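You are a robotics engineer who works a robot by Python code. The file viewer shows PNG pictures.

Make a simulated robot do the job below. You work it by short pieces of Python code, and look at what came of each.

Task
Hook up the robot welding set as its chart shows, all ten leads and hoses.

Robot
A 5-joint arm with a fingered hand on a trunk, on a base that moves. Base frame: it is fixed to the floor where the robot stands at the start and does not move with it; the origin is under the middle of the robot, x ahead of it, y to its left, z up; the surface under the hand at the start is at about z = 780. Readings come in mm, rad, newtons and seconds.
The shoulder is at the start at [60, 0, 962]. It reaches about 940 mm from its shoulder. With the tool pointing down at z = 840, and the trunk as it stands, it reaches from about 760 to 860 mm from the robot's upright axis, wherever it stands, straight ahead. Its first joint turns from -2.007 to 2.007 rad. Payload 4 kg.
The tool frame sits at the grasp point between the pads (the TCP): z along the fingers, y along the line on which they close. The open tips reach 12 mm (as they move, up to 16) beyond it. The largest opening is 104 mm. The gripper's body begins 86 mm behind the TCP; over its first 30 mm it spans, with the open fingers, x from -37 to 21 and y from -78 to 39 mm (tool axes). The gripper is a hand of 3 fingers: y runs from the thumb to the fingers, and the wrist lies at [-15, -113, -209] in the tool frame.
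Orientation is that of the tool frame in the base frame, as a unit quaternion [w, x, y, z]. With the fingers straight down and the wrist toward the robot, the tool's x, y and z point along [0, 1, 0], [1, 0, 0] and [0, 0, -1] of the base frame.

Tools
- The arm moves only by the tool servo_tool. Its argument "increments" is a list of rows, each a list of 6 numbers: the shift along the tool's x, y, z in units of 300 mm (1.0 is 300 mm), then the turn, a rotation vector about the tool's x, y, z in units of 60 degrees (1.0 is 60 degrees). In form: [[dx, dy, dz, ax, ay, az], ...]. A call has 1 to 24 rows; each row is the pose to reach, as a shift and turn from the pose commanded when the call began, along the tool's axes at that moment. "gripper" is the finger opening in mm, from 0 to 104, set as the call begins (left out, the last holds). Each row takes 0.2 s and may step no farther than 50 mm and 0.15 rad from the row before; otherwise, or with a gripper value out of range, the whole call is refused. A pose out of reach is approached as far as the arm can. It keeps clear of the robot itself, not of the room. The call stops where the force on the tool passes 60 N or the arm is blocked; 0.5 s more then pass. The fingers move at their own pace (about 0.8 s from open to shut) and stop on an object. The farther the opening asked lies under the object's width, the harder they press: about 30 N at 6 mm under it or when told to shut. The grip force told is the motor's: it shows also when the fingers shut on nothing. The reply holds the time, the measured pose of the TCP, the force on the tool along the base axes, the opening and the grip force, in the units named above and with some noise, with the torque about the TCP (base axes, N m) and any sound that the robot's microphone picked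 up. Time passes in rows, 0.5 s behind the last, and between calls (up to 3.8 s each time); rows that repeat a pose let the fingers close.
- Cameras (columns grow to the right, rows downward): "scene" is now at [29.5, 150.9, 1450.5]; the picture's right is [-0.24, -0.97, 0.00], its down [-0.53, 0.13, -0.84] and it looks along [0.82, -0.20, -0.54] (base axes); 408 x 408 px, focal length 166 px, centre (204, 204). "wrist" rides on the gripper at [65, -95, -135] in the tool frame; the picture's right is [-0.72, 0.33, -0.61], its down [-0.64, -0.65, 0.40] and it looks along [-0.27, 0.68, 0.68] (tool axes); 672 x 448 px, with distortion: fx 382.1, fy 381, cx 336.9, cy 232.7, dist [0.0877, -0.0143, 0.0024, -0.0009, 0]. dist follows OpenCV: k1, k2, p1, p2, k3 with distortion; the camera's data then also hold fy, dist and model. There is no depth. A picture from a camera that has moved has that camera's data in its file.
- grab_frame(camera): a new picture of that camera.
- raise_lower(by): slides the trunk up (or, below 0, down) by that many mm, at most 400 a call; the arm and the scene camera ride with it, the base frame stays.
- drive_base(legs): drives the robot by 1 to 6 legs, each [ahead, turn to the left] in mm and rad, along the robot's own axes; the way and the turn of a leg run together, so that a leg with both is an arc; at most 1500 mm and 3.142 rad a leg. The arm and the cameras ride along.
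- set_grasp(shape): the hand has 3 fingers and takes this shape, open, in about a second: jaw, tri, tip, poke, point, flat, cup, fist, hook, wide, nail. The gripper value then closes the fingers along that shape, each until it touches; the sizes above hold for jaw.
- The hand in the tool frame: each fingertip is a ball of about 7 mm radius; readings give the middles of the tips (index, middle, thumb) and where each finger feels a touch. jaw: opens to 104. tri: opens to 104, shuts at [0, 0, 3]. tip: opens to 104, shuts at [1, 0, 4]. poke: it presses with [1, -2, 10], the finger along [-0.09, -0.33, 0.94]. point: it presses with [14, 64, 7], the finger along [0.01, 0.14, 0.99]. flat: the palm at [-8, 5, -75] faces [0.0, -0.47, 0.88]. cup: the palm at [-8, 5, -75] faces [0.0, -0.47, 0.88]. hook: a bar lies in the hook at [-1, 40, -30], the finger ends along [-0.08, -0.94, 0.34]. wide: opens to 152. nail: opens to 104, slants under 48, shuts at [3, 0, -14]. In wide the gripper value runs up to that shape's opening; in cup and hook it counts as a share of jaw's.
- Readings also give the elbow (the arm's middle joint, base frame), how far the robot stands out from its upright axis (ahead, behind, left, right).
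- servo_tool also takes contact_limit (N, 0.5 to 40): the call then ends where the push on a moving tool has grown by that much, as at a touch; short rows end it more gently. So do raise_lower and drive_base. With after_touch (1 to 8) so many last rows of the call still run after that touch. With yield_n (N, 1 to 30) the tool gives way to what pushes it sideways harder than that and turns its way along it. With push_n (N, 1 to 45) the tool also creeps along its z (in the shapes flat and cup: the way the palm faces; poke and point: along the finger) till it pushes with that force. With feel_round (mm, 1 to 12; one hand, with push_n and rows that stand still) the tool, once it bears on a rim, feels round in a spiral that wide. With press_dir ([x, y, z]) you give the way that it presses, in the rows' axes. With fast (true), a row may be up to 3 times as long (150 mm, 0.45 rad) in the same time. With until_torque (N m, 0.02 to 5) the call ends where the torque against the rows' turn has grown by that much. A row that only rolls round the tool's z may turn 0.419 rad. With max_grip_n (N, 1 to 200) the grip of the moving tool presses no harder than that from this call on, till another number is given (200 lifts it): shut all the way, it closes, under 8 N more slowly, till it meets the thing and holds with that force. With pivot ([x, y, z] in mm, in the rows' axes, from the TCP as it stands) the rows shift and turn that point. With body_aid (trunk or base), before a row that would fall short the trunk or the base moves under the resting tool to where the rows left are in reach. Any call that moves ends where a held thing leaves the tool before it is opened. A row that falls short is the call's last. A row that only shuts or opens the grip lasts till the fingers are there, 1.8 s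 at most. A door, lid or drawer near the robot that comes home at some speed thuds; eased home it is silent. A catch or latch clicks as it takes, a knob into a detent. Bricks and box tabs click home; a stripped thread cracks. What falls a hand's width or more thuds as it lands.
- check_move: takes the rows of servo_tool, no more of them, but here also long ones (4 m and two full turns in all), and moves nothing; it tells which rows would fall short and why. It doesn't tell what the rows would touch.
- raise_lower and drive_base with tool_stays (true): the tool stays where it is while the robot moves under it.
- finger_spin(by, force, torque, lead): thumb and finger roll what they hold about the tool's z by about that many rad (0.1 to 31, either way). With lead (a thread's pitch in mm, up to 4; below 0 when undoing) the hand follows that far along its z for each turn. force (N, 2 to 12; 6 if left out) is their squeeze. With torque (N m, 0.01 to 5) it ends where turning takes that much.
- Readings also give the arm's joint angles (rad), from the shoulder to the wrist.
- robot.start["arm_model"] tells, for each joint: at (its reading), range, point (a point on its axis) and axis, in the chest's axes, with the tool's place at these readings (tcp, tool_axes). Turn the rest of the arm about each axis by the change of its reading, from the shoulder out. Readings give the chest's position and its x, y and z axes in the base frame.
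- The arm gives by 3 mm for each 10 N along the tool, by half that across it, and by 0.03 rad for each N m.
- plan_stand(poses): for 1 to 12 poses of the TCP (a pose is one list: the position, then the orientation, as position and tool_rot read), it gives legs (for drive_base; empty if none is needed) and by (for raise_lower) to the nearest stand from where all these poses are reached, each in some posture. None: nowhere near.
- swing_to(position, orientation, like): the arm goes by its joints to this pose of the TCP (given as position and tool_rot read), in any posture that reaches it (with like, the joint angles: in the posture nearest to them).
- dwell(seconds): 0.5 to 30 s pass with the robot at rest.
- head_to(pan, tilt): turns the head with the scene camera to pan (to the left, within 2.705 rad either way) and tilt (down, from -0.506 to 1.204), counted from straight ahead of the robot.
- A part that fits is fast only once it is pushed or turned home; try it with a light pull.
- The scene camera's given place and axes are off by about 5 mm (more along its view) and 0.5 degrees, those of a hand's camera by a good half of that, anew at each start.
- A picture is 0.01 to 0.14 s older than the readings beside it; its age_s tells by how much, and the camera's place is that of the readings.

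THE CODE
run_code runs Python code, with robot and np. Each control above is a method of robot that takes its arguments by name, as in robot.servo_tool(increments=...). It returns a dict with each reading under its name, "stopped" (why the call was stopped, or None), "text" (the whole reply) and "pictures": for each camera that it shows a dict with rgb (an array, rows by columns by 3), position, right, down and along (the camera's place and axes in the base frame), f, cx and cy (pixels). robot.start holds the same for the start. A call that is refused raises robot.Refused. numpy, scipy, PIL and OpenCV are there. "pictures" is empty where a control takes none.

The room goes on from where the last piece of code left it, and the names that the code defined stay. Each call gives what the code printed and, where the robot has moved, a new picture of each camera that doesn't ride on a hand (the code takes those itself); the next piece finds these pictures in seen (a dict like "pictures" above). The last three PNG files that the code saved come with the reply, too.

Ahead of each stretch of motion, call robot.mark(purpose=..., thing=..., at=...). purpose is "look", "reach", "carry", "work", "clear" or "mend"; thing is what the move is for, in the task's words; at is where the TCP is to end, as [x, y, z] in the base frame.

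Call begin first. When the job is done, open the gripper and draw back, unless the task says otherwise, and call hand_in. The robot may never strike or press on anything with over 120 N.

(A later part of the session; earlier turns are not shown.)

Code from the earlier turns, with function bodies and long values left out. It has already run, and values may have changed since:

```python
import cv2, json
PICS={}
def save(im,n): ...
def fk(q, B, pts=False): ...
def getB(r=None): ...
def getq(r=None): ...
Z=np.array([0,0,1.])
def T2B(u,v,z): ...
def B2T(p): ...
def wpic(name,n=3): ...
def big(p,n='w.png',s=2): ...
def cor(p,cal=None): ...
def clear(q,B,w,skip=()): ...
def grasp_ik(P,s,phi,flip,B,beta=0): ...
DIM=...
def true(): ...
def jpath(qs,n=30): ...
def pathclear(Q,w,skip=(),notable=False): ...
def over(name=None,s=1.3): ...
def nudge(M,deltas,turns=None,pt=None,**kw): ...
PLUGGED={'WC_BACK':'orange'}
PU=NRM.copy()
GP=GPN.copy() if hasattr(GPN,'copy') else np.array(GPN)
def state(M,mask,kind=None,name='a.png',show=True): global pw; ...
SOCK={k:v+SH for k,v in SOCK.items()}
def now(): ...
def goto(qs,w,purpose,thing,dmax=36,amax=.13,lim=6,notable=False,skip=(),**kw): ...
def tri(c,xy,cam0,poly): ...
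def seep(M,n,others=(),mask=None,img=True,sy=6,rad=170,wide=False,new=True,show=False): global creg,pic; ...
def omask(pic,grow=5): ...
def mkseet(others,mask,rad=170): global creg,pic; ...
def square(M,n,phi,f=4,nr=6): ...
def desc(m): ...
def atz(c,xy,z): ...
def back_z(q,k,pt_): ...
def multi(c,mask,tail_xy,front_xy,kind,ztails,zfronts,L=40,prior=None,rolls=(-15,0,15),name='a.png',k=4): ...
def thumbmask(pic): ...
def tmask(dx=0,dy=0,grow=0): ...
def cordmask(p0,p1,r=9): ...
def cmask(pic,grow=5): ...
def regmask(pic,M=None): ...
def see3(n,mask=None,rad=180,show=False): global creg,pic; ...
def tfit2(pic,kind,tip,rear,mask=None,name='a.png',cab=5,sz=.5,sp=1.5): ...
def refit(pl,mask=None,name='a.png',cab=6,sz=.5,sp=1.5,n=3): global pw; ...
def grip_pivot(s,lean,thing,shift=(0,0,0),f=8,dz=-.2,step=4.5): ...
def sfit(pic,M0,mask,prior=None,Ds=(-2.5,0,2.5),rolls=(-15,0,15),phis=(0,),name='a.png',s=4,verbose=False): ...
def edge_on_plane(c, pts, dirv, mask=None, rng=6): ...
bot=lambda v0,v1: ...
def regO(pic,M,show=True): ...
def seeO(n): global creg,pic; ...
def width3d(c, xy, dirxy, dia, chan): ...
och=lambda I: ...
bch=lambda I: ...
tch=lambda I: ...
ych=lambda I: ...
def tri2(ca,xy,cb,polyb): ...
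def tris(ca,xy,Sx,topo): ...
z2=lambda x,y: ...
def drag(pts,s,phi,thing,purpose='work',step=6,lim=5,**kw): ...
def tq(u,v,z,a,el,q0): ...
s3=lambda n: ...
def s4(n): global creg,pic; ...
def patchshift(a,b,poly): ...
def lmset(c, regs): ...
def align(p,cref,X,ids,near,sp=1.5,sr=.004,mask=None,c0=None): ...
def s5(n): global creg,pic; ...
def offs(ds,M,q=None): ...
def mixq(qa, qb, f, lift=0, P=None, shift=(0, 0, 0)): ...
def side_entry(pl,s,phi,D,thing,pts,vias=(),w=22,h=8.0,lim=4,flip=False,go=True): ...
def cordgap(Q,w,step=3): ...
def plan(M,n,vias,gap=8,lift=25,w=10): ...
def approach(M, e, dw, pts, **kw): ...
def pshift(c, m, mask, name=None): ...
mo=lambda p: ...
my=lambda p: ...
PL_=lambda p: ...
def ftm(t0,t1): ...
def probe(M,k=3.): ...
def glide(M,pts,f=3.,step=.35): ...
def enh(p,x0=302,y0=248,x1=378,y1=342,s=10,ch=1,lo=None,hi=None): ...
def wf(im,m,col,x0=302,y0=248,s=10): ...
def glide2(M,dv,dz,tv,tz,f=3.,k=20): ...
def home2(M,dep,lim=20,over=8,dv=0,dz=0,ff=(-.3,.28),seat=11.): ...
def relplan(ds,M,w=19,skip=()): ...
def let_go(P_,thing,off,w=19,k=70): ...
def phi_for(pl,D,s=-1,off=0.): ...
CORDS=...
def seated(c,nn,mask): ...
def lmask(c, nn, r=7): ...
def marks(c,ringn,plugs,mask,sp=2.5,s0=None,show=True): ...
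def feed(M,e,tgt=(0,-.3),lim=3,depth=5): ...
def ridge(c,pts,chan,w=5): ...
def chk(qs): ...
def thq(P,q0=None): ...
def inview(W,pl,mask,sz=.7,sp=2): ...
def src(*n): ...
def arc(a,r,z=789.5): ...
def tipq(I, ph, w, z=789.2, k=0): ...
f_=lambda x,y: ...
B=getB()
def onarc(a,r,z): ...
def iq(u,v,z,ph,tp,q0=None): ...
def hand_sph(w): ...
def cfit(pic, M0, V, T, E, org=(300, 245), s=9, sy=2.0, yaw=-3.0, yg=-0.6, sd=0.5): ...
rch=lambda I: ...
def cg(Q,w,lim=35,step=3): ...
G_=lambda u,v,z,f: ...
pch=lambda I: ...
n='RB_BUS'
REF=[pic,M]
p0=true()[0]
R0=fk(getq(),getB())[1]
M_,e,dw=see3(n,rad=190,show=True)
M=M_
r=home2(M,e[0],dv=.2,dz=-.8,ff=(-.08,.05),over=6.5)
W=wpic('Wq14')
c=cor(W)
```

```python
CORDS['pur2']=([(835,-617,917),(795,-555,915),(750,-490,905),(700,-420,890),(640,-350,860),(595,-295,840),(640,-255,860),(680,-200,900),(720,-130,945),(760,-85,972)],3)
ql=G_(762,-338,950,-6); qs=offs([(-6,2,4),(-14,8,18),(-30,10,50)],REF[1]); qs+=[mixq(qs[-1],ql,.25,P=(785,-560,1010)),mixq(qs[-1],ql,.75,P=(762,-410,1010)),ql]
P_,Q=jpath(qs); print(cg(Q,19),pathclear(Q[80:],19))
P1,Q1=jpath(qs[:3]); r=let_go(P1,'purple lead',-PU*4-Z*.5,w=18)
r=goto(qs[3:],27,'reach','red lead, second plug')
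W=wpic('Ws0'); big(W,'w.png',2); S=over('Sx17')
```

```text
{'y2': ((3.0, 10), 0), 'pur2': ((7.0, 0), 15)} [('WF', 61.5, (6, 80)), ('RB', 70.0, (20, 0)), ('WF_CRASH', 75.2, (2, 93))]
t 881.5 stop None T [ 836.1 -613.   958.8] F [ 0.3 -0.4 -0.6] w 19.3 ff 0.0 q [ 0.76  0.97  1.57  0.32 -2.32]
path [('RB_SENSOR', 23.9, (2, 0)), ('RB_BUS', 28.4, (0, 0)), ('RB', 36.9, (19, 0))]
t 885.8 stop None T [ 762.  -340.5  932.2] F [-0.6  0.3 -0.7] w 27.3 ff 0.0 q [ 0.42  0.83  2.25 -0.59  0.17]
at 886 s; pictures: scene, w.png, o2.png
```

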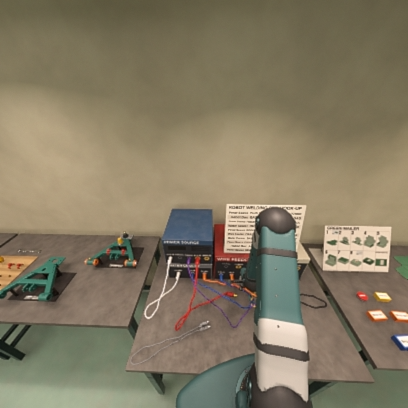

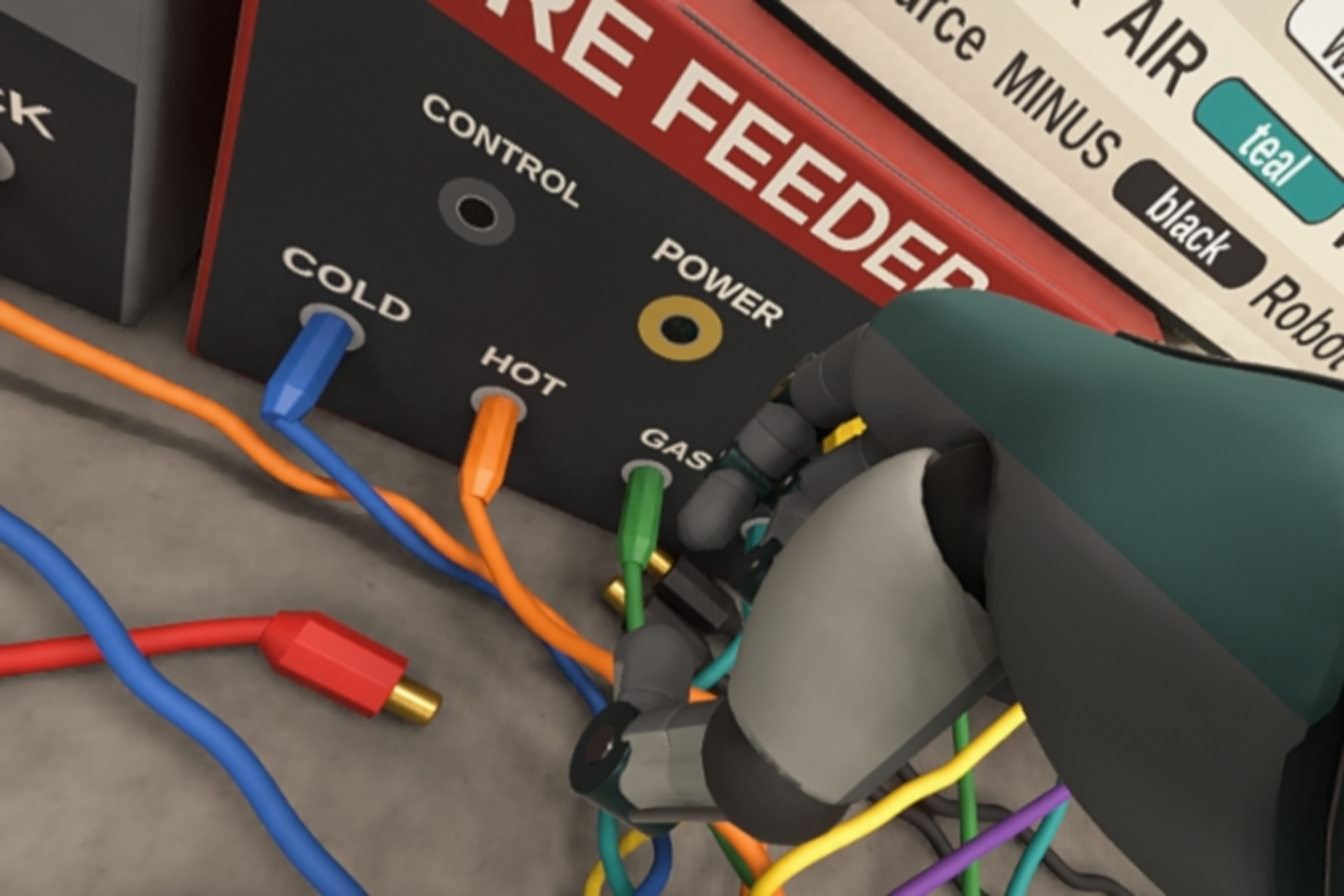

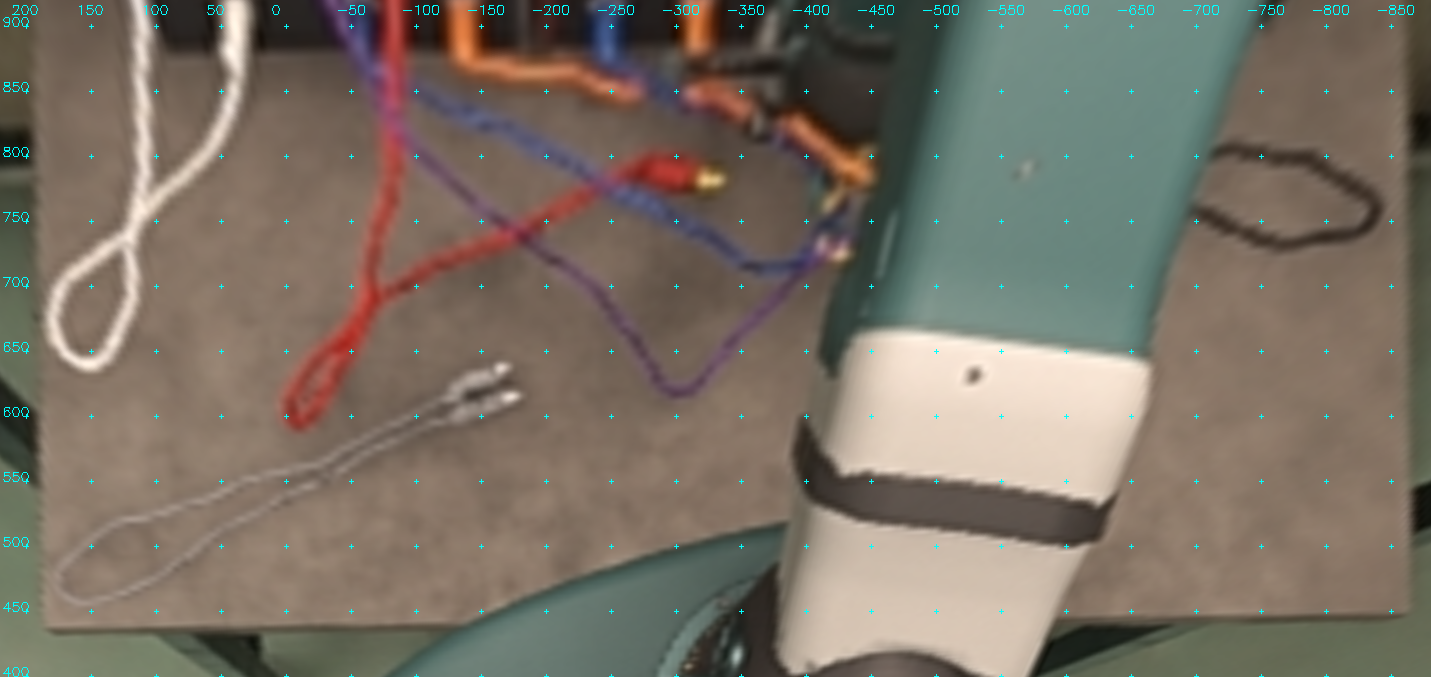

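```python
print(now())
import types
names=[k for k,v in globals().items() if isinstance(v,types.FunctionType)]
print(names)
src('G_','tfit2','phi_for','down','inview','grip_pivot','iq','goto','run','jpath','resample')
```

```text
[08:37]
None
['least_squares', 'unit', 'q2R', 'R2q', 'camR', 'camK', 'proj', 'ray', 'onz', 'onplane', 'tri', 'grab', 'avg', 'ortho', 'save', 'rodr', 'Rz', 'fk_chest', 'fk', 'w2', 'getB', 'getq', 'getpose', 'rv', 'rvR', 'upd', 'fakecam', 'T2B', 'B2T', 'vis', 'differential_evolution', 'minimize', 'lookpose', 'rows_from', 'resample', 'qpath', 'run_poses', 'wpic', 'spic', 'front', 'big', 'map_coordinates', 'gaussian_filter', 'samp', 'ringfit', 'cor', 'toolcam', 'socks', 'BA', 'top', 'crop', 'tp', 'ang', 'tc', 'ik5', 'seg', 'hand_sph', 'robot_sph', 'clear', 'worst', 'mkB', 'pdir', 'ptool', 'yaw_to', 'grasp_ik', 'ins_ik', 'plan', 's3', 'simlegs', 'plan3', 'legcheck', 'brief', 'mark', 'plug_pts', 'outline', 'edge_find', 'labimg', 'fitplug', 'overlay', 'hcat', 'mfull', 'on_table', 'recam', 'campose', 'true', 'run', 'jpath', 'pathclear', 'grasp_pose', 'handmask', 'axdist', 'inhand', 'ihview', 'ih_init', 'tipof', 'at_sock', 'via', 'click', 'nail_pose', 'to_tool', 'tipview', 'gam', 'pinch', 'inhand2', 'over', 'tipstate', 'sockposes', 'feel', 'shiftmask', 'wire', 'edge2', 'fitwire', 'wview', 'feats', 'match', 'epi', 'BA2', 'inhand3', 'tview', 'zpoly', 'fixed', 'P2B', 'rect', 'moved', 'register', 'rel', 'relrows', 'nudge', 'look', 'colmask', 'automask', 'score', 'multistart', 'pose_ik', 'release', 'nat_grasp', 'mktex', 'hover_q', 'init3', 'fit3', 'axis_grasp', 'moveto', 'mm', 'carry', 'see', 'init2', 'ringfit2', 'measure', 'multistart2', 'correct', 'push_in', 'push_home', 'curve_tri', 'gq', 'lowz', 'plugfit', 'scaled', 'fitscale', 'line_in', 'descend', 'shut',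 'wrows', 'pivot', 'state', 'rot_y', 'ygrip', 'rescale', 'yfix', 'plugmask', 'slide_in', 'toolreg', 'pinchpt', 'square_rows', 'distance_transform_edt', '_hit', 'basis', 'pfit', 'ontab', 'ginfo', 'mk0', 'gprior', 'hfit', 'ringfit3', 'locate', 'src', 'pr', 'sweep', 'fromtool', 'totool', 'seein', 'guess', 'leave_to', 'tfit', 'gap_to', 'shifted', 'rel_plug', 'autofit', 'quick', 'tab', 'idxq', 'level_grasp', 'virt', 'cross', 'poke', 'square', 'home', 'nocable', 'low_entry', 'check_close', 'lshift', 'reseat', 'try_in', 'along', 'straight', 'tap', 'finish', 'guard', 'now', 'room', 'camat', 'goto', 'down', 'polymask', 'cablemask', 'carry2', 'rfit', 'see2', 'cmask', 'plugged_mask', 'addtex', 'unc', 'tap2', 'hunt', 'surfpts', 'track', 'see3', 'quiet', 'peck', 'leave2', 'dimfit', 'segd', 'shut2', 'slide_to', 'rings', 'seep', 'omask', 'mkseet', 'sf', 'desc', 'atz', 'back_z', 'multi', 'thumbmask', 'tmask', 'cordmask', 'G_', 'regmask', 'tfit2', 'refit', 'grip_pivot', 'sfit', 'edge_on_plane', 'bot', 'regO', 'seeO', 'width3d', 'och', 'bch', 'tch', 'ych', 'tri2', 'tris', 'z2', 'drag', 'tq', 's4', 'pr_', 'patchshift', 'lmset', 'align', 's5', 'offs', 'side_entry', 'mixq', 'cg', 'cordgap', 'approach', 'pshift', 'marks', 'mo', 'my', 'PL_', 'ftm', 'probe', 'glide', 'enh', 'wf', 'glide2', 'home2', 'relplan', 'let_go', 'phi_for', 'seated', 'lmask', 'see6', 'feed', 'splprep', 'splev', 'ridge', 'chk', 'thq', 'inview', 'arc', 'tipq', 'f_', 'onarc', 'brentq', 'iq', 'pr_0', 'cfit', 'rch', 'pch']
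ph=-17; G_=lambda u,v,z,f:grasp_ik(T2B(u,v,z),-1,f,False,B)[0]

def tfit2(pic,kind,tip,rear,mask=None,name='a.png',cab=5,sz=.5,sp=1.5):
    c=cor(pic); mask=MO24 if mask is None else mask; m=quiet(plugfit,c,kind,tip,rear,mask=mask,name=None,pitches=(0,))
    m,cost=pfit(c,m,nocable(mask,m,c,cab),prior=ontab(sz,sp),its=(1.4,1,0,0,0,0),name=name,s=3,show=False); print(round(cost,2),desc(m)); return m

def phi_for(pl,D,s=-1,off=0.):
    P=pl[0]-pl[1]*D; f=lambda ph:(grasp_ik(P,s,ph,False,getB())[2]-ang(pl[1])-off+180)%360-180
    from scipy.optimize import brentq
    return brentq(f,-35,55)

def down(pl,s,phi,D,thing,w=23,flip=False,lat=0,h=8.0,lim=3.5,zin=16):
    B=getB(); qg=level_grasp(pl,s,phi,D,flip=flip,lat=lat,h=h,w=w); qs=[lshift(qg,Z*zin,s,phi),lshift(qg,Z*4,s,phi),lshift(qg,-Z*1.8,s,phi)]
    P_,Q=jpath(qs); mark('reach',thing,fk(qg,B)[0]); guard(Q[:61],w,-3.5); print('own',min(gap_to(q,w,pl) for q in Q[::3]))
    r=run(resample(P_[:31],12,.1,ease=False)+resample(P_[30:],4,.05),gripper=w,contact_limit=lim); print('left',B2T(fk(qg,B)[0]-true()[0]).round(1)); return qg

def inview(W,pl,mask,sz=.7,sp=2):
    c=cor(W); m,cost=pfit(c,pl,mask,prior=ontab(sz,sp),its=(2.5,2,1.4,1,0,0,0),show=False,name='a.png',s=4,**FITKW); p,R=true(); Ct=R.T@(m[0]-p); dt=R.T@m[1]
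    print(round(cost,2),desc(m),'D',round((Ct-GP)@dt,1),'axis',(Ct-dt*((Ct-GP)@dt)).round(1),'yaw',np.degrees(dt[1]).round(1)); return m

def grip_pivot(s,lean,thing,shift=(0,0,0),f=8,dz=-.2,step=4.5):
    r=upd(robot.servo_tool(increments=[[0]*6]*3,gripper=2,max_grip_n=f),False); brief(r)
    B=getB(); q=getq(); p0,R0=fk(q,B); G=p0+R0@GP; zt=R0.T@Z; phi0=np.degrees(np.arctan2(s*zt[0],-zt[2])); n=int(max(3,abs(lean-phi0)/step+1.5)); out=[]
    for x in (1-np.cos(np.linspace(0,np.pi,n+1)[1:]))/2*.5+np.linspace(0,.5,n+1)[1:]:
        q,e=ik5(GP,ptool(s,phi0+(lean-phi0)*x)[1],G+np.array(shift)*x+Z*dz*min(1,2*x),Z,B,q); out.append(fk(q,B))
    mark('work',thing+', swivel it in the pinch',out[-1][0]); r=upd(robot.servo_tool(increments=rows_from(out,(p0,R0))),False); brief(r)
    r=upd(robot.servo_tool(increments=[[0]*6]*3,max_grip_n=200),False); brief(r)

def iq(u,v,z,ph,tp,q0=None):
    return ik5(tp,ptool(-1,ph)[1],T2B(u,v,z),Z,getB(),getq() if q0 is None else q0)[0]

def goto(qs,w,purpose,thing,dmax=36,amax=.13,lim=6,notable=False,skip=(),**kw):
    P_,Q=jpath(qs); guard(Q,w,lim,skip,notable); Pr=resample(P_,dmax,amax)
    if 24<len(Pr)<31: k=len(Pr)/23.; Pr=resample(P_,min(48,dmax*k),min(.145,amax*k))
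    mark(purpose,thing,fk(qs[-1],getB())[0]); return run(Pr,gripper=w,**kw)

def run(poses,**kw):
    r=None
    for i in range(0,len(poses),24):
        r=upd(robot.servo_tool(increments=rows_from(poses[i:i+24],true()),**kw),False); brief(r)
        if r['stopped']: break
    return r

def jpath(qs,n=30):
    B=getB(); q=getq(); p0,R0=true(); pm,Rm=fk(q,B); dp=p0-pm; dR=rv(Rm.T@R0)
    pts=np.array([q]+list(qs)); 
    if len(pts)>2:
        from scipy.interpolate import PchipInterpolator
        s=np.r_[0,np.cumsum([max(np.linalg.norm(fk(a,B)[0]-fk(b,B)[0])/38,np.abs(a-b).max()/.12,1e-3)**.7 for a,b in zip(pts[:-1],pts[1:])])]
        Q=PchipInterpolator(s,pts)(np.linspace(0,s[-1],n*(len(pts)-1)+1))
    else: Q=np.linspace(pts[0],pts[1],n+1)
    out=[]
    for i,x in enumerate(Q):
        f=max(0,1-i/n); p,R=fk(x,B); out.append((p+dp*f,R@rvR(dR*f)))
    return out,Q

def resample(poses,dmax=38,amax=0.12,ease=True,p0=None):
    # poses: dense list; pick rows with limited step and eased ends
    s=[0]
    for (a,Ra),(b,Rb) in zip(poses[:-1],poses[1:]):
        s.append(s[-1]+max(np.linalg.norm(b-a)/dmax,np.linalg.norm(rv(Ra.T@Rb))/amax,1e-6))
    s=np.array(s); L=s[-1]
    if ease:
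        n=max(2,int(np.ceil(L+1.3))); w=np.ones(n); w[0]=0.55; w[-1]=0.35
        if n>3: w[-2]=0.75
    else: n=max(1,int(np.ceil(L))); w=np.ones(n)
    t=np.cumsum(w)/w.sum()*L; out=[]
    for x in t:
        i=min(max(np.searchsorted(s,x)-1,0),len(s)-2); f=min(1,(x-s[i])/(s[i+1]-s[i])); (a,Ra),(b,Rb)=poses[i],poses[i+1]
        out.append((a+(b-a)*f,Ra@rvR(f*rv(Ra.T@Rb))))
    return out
at 886 s; pictures: none, as the robot has not moved
```

```python
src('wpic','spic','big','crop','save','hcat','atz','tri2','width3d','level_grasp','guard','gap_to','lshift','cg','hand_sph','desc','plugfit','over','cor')
W=wpic('Wt0') if False else W
print(PICS.keys() if len(PICS)<10 else list(PICS.keys())[-12:])
```

```text
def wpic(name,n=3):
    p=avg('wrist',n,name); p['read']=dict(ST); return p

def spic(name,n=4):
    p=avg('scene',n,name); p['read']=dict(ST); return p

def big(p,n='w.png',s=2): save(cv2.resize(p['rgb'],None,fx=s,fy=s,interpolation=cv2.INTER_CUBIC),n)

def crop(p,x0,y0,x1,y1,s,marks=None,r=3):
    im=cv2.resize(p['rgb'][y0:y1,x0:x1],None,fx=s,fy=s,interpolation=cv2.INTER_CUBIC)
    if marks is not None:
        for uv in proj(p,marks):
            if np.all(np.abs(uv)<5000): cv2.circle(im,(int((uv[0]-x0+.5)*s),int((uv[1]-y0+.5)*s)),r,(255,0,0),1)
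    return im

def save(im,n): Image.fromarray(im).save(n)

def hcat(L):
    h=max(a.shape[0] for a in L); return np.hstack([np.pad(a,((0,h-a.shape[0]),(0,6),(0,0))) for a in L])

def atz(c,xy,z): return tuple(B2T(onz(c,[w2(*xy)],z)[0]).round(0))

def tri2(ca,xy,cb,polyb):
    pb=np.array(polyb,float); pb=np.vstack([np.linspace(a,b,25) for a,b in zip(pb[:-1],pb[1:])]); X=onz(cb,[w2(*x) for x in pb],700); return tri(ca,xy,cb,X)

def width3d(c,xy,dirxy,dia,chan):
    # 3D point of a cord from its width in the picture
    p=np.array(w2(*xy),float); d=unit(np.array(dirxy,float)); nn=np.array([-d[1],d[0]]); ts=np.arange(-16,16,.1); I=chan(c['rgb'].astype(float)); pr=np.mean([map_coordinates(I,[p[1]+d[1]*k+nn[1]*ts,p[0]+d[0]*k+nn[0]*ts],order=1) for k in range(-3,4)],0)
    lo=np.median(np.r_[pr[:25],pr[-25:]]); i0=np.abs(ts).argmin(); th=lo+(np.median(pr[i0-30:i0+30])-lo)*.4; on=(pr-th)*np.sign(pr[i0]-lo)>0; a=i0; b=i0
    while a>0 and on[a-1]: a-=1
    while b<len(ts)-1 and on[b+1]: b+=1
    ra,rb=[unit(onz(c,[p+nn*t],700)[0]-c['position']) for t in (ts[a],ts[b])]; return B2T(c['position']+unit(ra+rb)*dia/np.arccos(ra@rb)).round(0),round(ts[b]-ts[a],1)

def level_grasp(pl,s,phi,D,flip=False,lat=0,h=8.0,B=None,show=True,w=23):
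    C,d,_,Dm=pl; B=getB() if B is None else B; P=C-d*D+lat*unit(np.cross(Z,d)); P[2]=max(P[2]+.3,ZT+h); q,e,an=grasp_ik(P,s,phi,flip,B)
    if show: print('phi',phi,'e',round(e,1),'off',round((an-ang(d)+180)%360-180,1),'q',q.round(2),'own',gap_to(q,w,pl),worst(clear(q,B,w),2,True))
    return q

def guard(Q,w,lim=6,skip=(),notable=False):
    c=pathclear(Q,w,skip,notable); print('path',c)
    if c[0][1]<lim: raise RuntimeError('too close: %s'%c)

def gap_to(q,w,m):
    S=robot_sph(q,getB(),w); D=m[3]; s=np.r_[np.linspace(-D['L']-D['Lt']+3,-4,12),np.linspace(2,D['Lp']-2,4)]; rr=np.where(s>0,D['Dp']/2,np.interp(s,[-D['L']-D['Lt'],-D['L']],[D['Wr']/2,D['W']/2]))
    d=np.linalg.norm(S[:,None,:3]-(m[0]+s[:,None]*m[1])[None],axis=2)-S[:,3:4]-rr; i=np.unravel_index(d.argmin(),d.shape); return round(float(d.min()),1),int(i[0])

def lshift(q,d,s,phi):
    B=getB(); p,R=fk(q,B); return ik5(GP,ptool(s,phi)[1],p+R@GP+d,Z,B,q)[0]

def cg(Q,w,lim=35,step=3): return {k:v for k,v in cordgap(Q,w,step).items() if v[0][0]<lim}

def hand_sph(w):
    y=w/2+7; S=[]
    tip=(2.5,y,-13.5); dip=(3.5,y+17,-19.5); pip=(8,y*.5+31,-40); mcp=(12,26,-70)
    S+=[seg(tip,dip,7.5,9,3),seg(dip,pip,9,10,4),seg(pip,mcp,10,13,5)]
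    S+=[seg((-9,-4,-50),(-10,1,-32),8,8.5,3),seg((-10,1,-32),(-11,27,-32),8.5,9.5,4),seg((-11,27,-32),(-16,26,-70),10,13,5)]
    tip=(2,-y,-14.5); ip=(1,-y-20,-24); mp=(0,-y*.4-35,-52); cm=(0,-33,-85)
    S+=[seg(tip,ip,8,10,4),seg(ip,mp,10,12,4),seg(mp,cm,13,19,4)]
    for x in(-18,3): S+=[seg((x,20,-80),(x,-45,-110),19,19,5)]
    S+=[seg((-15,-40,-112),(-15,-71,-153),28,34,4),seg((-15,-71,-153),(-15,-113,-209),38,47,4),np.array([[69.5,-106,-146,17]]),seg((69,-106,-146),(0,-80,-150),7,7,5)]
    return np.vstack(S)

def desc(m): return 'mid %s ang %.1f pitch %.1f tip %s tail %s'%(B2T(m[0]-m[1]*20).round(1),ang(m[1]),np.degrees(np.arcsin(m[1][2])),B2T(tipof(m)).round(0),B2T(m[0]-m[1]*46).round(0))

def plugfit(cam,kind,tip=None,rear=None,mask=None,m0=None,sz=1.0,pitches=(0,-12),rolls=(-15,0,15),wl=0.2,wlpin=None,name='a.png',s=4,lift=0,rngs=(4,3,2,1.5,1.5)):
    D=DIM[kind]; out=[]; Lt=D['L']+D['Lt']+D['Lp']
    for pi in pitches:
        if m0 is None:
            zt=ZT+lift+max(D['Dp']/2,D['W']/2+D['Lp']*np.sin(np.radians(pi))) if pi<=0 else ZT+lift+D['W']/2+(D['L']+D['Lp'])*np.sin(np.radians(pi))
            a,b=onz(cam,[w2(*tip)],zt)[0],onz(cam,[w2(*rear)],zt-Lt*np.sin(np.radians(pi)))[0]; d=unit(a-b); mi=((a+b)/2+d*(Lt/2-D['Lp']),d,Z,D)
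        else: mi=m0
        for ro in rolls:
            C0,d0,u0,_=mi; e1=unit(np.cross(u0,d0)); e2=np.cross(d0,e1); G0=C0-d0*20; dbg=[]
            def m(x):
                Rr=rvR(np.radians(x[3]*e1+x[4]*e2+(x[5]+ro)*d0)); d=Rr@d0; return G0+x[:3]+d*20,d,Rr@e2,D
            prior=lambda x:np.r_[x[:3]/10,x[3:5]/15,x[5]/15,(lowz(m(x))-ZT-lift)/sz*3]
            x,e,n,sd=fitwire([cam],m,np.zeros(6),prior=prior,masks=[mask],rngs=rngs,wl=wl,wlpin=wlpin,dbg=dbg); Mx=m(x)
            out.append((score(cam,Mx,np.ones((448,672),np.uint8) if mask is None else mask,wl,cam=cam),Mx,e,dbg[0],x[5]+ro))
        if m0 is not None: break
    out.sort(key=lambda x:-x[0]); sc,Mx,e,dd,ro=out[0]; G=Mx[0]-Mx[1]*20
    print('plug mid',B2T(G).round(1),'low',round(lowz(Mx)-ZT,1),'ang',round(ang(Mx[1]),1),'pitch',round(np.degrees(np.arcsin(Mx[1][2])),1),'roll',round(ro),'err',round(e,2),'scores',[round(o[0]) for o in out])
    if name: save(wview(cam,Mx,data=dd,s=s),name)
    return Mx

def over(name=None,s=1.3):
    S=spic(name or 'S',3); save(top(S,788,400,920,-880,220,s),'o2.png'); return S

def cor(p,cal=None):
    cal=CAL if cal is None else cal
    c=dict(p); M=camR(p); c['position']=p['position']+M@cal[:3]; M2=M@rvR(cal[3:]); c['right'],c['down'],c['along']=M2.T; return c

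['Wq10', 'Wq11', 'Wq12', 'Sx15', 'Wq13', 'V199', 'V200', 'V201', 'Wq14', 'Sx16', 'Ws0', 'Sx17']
at 886 s; pictures: none, as the robot has not moved
```

```python
W=wpic('Ws0b'); big(W,'w.png',2); S=over('Sx18',1.6); save(cv2.resize(S['rgb'],None,fx=3,fy=3,interpolation=cv2.INTER_CUBIC),'s.png'); state()
```

```text
Traceback (most recent call last):
  File "code542", line 1, in <module>
    W=wpic('Ws0b'); big(W,'w.png',2); S=over('Sx18',1.6); save(cv2.resize(S['rgb'],None,fx=3,fy=3,interpolation=cv2.INTER_CUBIC),'s.png'); state()
                                                                                                                                           ~~~~~^^
TypeError: state() missing 2 required positional arguments: 'M' and 'mask'
at 886 s; pictures: w.png, o2.png, s.png
```

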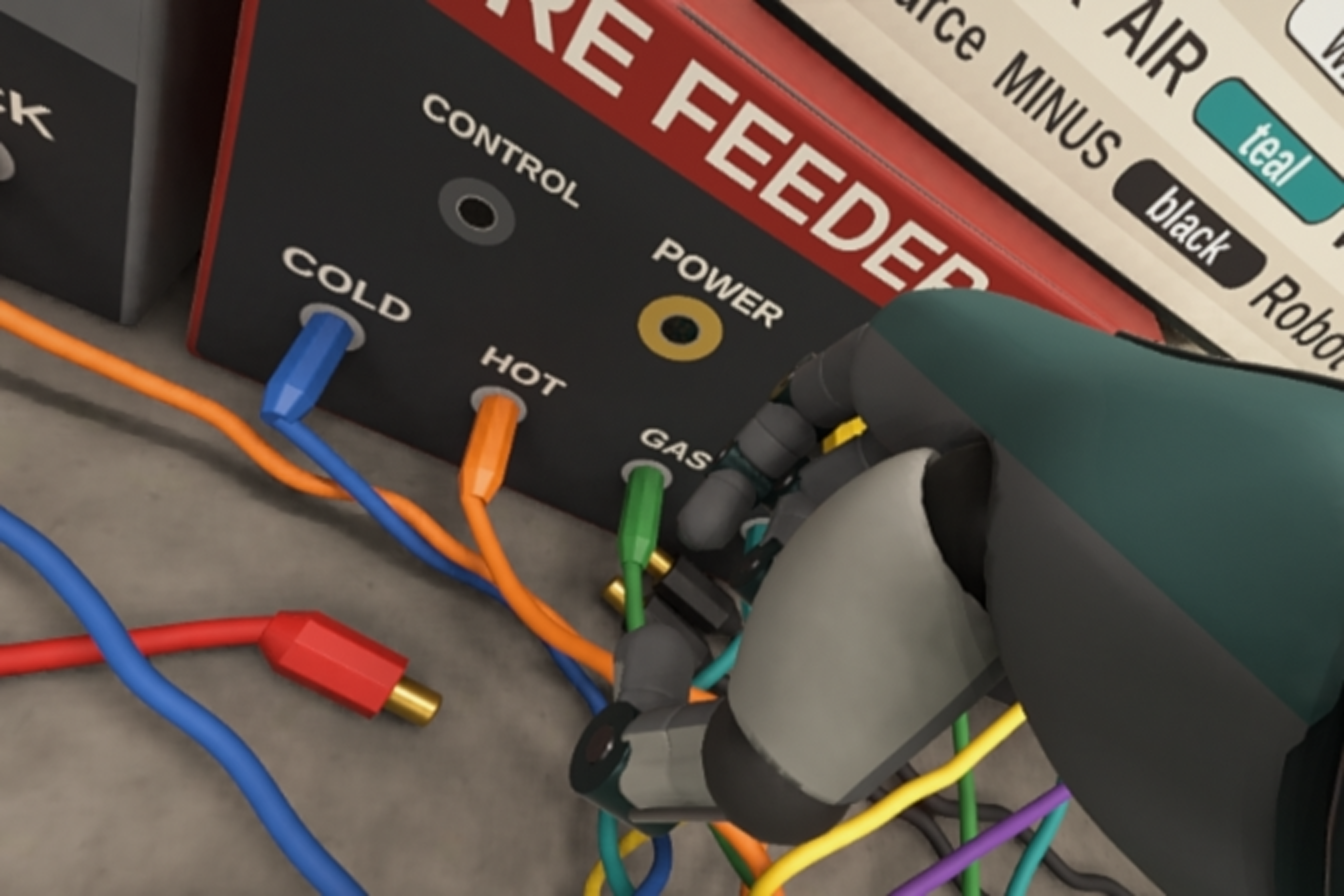

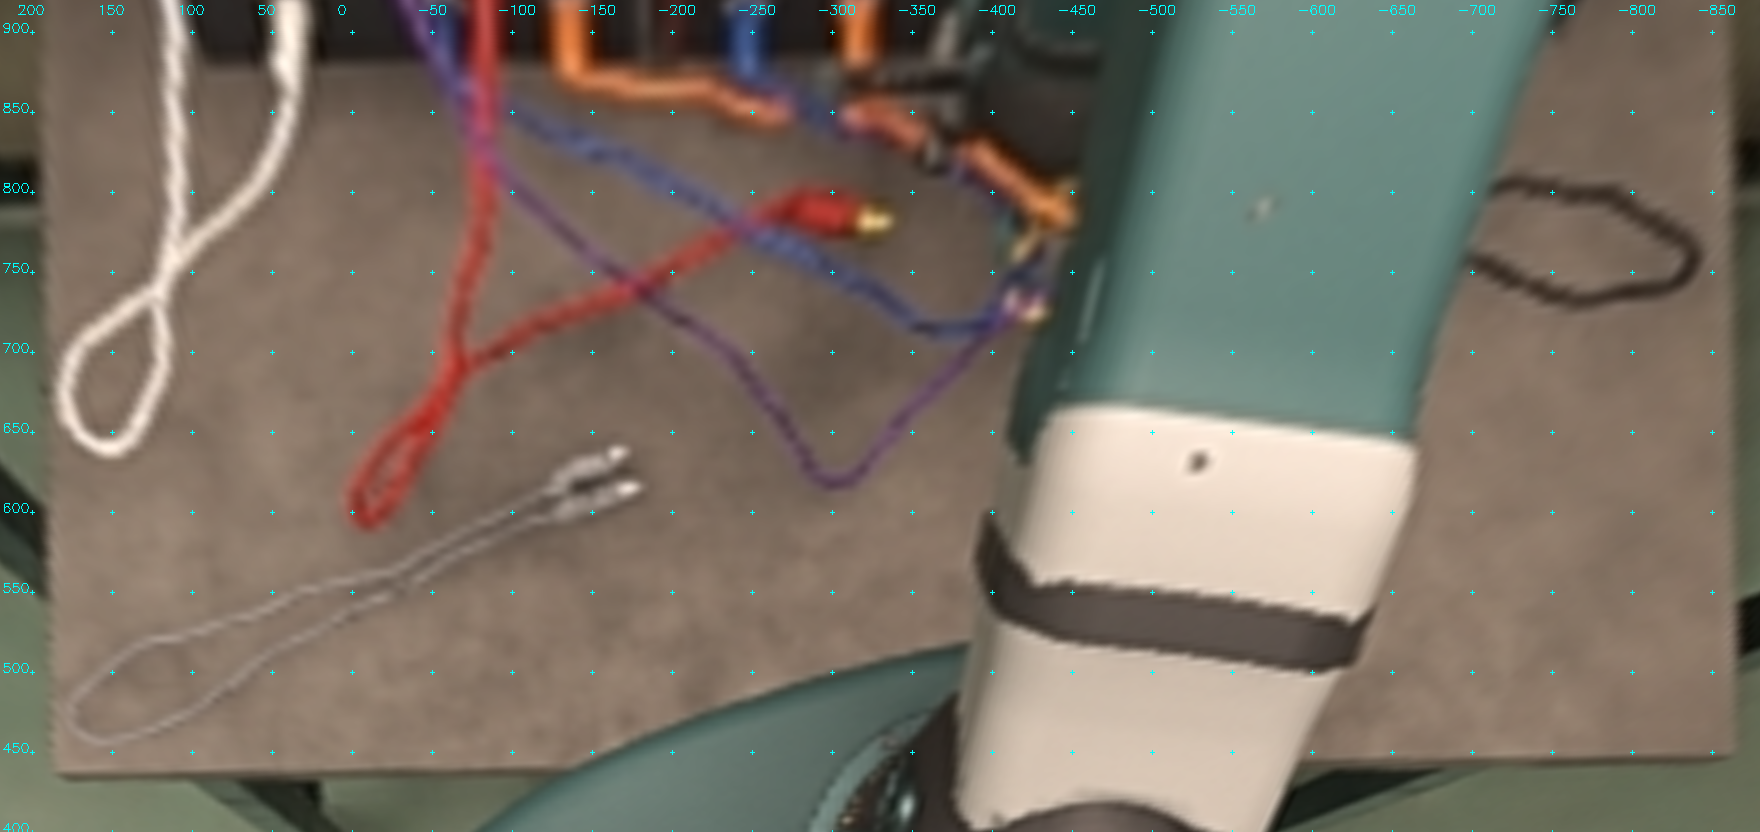

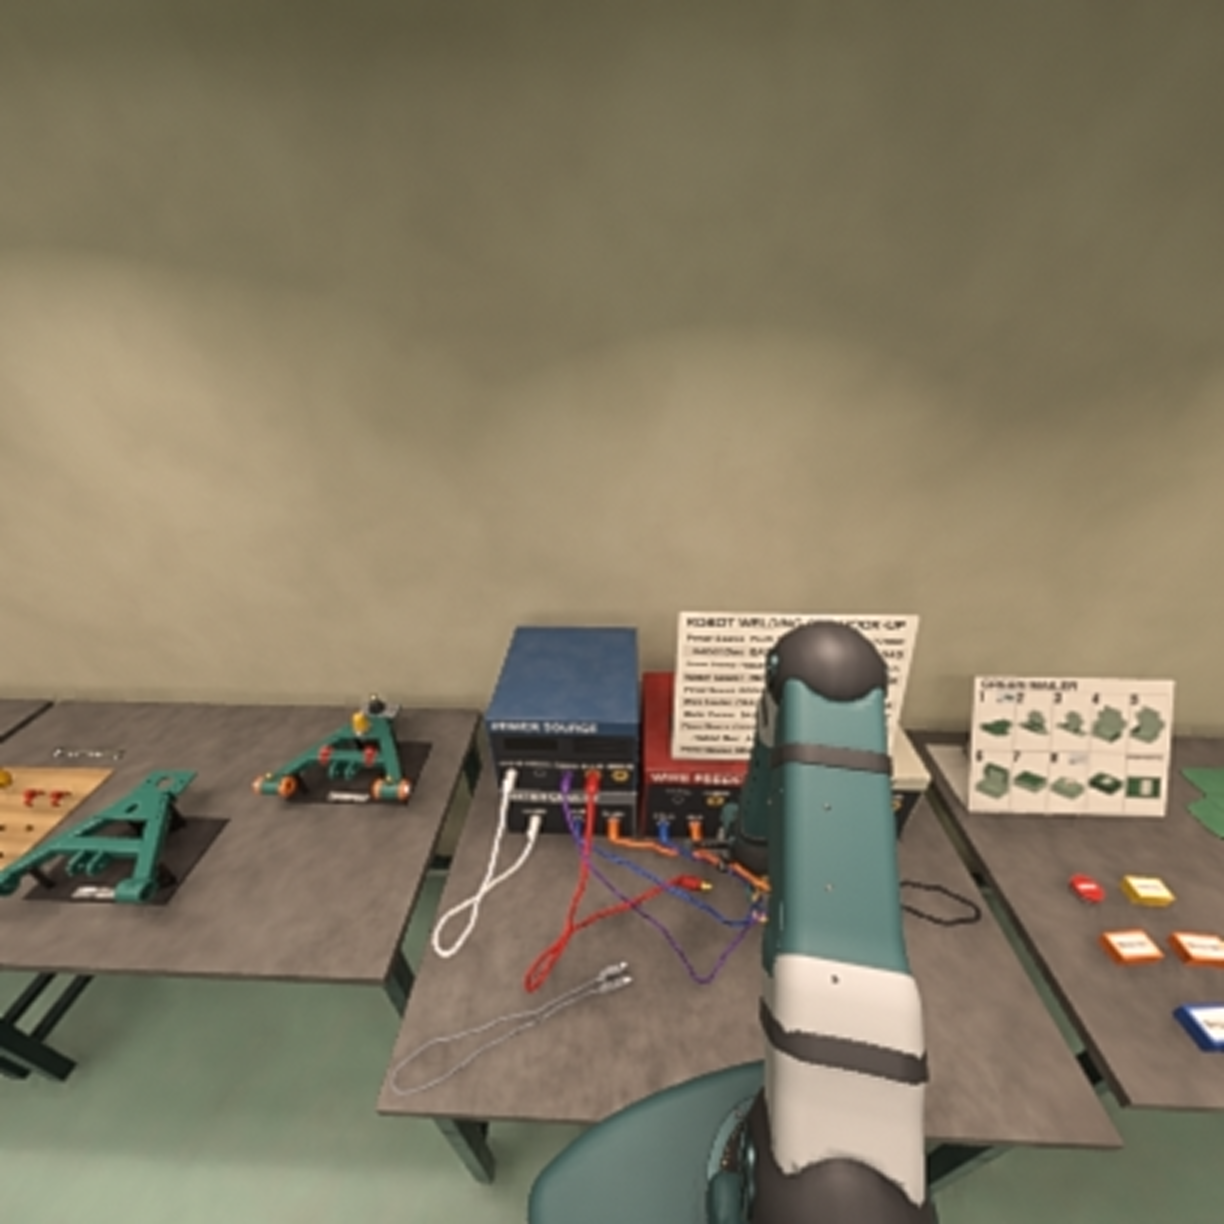

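```python
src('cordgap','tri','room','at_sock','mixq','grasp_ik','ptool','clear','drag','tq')
print(DIM); print(GP); print(CORDS.keys()); print({k:(type(v),np.shape(v)) for k,v in CORDS.items()})
FITKW={}
pl=tfit2(W,'pow',(435,710),(265,635))
c=cor(W)
for xy,d in [((30,530),(1,.8)),((90,610),(.6,1)),((160,700),(1,.8)),((250,790),(.6,1)),((320,870),(1,1))]: print('blue',width3d(c,xy,d,9,bch))
```

```text
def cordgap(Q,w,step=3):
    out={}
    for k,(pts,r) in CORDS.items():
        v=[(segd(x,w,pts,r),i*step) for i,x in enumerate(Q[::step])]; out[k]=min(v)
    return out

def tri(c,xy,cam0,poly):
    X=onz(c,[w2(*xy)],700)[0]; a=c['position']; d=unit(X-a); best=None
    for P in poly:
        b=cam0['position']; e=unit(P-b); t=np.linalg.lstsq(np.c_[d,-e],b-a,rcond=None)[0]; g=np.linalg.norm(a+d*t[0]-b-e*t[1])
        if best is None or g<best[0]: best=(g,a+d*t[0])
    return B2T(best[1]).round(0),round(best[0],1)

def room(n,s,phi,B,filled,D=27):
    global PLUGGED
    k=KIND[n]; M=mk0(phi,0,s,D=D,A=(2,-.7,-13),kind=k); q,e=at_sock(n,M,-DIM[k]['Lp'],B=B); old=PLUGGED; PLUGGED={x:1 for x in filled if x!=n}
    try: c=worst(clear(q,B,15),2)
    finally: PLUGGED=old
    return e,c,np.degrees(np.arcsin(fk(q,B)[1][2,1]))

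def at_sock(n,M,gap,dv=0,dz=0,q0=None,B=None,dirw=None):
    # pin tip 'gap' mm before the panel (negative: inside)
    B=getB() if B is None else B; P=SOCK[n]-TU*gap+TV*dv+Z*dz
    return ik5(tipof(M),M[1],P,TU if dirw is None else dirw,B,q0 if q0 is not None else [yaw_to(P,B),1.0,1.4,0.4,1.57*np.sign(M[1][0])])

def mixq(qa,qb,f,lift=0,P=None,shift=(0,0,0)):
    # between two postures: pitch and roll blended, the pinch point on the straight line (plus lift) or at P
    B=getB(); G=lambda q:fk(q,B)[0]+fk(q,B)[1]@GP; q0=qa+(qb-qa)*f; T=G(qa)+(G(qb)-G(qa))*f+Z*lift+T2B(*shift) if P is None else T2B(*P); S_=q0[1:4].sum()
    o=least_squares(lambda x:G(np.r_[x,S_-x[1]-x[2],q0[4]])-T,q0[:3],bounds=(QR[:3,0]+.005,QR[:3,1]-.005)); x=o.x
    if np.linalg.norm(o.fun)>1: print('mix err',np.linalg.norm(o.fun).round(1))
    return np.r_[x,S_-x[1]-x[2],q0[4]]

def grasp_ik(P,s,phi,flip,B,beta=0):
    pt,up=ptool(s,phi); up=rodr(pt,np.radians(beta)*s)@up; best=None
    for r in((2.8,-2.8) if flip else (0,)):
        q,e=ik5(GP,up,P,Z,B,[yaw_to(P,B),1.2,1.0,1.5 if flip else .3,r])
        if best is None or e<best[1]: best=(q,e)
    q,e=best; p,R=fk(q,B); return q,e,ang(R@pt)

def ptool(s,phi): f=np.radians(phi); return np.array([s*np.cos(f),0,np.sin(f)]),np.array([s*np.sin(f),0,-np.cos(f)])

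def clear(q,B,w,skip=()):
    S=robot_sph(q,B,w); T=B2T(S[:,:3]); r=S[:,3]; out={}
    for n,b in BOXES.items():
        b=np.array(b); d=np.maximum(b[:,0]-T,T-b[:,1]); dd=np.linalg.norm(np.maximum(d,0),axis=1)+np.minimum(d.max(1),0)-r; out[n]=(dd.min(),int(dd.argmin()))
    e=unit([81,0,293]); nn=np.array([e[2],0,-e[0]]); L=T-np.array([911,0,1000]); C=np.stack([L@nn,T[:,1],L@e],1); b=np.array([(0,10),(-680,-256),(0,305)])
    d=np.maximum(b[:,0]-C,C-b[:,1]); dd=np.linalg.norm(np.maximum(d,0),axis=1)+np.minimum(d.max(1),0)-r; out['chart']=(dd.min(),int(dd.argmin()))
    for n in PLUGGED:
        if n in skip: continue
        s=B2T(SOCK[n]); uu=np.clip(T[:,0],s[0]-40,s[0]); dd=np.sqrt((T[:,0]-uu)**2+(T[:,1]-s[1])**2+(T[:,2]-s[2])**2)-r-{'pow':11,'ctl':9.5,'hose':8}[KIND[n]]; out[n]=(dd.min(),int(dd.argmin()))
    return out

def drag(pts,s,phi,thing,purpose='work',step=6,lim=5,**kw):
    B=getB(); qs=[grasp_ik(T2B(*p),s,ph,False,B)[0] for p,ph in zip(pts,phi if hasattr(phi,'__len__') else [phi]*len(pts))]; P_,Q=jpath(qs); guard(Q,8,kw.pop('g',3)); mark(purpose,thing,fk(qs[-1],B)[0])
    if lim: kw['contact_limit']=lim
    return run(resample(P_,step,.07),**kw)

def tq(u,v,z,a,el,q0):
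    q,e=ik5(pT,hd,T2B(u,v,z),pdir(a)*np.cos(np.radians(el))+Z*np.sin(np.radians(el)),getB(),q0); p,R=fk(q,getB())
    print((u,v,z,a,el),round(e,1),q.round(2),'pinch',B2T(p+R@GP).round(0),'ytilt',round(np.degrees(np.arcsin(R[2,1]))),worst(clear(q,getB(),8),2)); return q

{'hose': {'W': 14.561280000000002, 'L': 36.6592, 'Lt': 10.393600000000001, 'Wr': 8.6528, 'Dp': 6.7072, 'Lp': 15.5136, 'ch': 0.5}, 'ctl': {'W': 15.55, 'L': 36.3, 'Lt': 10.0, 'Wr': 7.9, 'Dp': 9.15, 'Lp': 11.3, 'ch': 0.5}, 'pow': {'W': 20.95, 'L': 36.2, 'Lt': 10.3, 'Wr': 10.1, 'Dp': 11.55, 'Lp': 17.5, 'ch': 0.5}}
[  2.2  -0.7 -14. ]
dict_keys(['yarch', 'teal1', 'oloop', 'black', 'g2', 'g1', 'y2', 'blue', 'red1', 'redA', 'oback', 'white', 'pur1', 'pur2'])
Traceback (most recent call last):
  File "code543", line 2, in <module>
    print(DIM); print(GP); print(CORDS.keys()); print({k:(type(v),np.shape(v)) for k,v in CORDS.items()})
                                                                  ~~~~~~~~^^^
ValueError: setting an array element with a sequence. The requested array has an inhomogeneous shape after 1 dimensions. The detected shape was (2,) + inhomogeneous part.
at 886 s; pictures: none, as the robot has not moved
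```

```python
for k,v in CORDS.items(): print(k,np.round(v[0]).astype(int).tolist(),v[1])
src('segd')
FITKW={}
pl=tfit2(W,'pow',(435,710),(265,635))
c=cor(W)
for xy,d in [((30,530),(1,.8)),((90,610),(.6,1)),((160,700),(1,.8)),((250,790),(.6,1)),((320,870),(1,1))]: print('blue',width3d(c,xy,d,9,bch))
```

```text
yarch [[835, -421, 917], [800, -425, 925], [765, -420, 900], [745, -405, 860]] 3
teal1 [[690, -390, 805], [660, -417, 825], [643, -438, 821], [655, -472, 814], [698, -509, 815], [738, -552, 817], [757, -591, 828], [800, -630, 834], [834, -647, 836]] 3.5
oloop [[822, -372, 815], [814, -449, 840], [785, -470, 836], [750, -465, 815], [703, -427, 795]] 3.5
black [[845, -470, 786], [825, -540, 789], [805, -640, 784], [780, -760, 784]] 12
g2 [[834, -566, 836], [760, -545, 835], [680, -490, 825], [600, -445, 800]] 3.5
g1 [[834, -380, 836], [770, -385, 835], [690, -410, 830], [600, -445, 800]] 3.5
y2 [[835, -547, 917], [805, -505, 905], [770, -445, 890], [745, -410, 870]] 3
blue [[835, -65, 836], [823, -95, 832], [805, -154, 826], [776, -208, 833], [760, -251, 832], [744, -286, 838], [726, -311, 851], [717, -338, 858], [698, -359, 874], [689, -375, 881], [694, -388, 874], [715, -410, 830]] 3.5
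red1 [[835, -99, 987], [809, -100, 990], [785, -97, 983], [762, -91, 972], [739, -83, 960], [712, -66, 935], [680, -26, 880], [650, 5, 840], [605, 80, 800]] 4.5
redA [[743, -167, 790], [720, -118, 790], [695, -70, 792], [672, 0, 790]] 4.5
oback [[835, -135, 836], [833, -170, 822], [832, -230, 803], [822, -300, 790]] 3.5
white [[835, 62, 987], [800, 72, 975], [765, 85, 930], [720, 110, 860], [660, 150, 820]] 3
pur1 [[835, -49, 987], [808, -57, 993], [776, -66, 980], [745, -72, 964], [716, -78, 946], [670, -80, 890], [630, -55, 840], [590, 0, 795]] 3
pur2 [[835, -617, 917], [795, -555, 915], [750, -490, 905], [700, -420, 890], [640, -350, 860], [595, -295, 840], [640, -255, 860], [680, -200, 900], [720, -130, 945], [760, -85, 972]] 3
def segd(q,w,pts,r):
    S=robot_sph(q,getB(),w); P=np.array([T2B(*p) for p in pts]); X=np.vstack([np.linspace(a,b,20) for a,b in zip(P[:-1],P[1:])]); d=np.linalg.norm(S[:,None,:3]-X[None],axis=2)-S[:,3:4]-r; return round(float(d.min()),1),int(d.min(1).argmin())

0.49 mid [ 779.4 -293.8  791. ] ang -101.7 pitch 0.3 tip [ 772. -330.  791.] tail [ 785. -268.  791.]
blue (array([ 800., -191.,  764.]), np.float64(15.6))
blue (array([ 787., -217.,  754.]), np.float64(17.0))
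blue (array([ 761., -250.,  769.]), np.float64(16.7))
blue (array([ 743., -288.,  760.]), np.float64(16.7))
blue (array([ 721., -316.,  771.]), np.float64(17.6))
at 886 s; pictures: a.png
```

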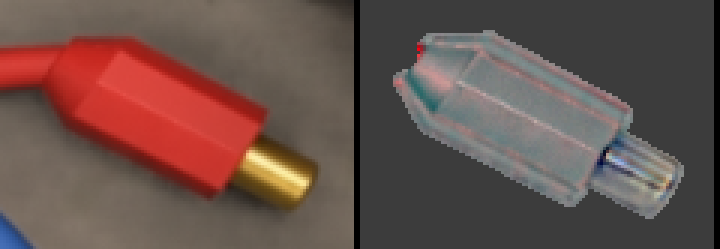

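```python
c=cor(W)
for xy,d in [((30,530),(1,.8)),((90,610),(.6,1)),((160,700),(1,.8)),((250,790),(.6,1)),((320,870),(1,1))]: print('blue',width3d(c,xy,d,7,bch))
for xy,d in [((320,450),(1,.8)),((400,530),(1,.9)),((450,570),(1,.6)),((570,670),(.7,1))]: print('bluecold',width3d(c,xy,d,7,bch))
for xy,d in [((60,345),(1,.5)),((180,395),(1,.4)),((250,445),(1,1)),((310,482),(1,.3)),((420,520),(1,1)),((460,555),(1,.7))]: print('oback',width3d(c,xy,d,7,och))
for xy,d in [((482,535),(.3,1)),((520,605),(1,1)),((580,655),(1,.5))]: print('ohot',width3d(c,xy,d,7,och))
for xy,d in [((40,657),(1,-.1)),((200,635),(1,-.1))]: print('red',width3d(c,xy,d,9,rch),atz(c,xy,786))
# scene rays
Sb=[T2B(u,v,788) for u,v in [(835,-125),(815,-175),(785,-235),(765,-275),(735,-325),(715,-360)]]
Sb=np.vstack([np.linspace(a,b,30) for a,b in zip(Sb[:-1],Sb[1:])])
for xy in [(30,530),(90,610),(160,700),(250,790),(320,870)]: print(tri(c,xy,S,Sb))
for ph in (-15,-10,-5,0,10): 
    P=pl[0]-pl[1]*26; print(ph,np.round(grasp_ik(P,-1,ph,False,getB())[2],1),np.round(grasp_ik(P,1,ph,False,getB())[2],1))
```

```text
blue (array([ 773., -207.,  834.]), np.float64(15.6))
blue (array([ 763., -227.,  826.]), np.float64(17.0))
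blue (array([ 743., -253.,  838.]), np.float64(16.7))
blue (array([ 729., -283.,  831.]), np.float64(16.7))
blue (array([ 712., -304.,  839.]), np.float64(17.6))
bluecold (array([ 803., -259.,  878.]), np.float64(13.2))
bluecold (array([ 821., -293.,  818.]), np.float64(10.2))
bluecold (array([ 869., -336.,  708.]), np.float64(7.0))
bluecold (array([ 778., -356.,  850.]), np.float64(11.1))
oback (array([ 815., -193.,  861.]), np.float64(13.6))
oback (array([ 816., -221.,  857.]), np.float64(12.5))
oback (array([ 806., -242.,  863.]), np.float64(13.3))
oback (array([ 783., -261.,  895.]), np.float64(14.4))
oback (array([ 812., -295.,  846.]), np.float64(11.1))
oback (array([ 843., -325.,  777.]), np.float64(8.4))
ohot (array([ 822., -319.,  834.]), np.float64(10.1))
ohot (array([ 772., -320.,  896.]), np.float64(13.7))
ohot (array([ 779., -352.,  866.]), np.float64(11.6))
red (array([ 762., -216.,  779.]), np.float64(15.0)) (np.float64(759.0), np.float64(-217.0), np.float64(786.0))
red (array([ 779., -251.,  783.]), np.float64(13.6)) (np.float64(777.0), np.float64(-251.0), np.float64(786.0))
(array([ 780., -204.,  823.]), np.float64(0.6))
(array([ 759., -228.,  837.]), np.float64(1.0))
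(array([ 738., -253.,  852.]), np.float64(0.6))
(array([ 724., -280.,  853.]), np.float64(0.8))
(array([ 710., -302.,  853.]), np.float64(0.3))
-15 -110.6 110.1
-10 -104.3 103.6
-5 -97.5 96.7
0 -90.4 89.6
10 -76.4 75.7
at 886 s; pictures: none, as the robot has not moved
```

```python
def spoly(pts): 
    X=[T2B(u,v,788) for u,v in pts]; return np.vstack([np.linspace(a,b,30) for a,b in zip(X[:-1],X[1:])])
So=spoly([(870,-140),(866,-190),(864,-225),(848,-268),(850,-315),(838,-350),(820,-395),(790,-440)])
print('oback',[tri(c,xy,S,So) for xy in [(60,345),(180,395),(250,445),(310,482),(390,498),(460,555)]])
Sc=spoly([(875,-245),(858,-275),(842,-305),(828,-340),(812,-380),(790,-410)])
print('bcold',[tri(c,xy,S,Sc) for xy in [(285,425),(320,450),(400,530),(450,570),(570,670)]])
print({n:B2T(SOCK[n]).round(0).tolist() for n in SOCK})
for k in list(PICS)[-14:]:
    p=PICS[k]; print(k,p['rgb'].shape,B2T(p['position']).round(0))
```

```text
oback [(array([ 760., -222.,  950.]), np.float64(0.2)), (array([ 793., -228.,  895.]), np.float64(0.2)), (array([ 788., -245.,  893.]), np.float64(0.2)), (array([ 793., -260.,  877.]), np.float64(0.0)), (array([ 860., -290.,  769.]), np.float64(0.1)), (array([ 746., -288.,  957.]), np.float64(0.3))]
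bcold [(array([ 777., -252.,  925.]), np.float64(0.0)), (array([ 787., -259.,  904.]), np.float64(0.2)), (array([ 777., -284.,  901.]), np.float64(0.1)), (array([ 778., -301.,  887.]), np.float64(0.0)), (array([ 763., -342.,  885.]), np.float64(0.1))]
{'PS_COOLER': [881.0, 62.0, 987.0], 'PS_FEEDER': [881.0, 7.0, 987.0], 'PS_ROBOT': [881.0, -49.0, 987.0], 'PS_PLUS': [881.0, -99.0, 987.0], 'PS_MINUS': [881.0, -152.0, 987.0], 'WC_PUMP': [880.0, 27.0, 841.0], 'WC_OUT': [881.0, -64.0, 841.0], 'WC_BACK': [881.0, -139.0, 841.0], 'WF_CONTROL': [881.0, -269.0, 917.0], 'WF_POWER': [881.0, -345.0, 917.0], 'WF_CRASH': [881.0, -421.0, 917.0], 'WF_COLD': [881.0, -244.0, 836.0], 'WF_HOT': [881.0, -310.0, 836.0], 'WF_GAS': [881.0, -380.0, 836.0], 'WF_AIR': [881.0, -446.0, 836.0], 'RB_SENSOR': [881.0, -547.0, 917.0], 'RB_BUS': [881.0, -617.0, 917.0], 'RB_JIG': [881.0, -696.0, 917.0], 'RB_GAS': [881.0, -566.0, 836.0], 'RB_AIR': [881.0, -647.0, 836.0]}
Wq10 (448, 672, 3) [ 508. -216.  888.]
Wq11 (448, 672, 3) [ 482. -243.  851.]
Wq12 (448, 672, 3) [ 608. -500. 1121.]
Sx15 (408, 408, 3) [ 240. -166. 1779.]
Wq13 (448, 672, 3) [ 721. -620. 1067.]
V199 (448, 672, 3) [ 741. -614. 1050.]
V200 (448, 672, 3) [ 747. -614. 1052.]
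V201 (448, 672, 3) [ 753. -615. 1053.]
Wq14 (448, 672, 3) [ 761. -615. 1049.]
Sx16 (408, 408, 3) [ 238. -167. 1779.]
Ws0 (448, 672, 3) [ 685. -266. 1073.]
Sx17 (408, 408, 3) [ 240. -166. 1779.]
Ws0b (448, 672, 3) [ 685. -266. 1073.]
Sx18 (408, 408, 3) [ 240. -166. 1779.]
at 886 s; pictures: none, as the robot has not moved
```

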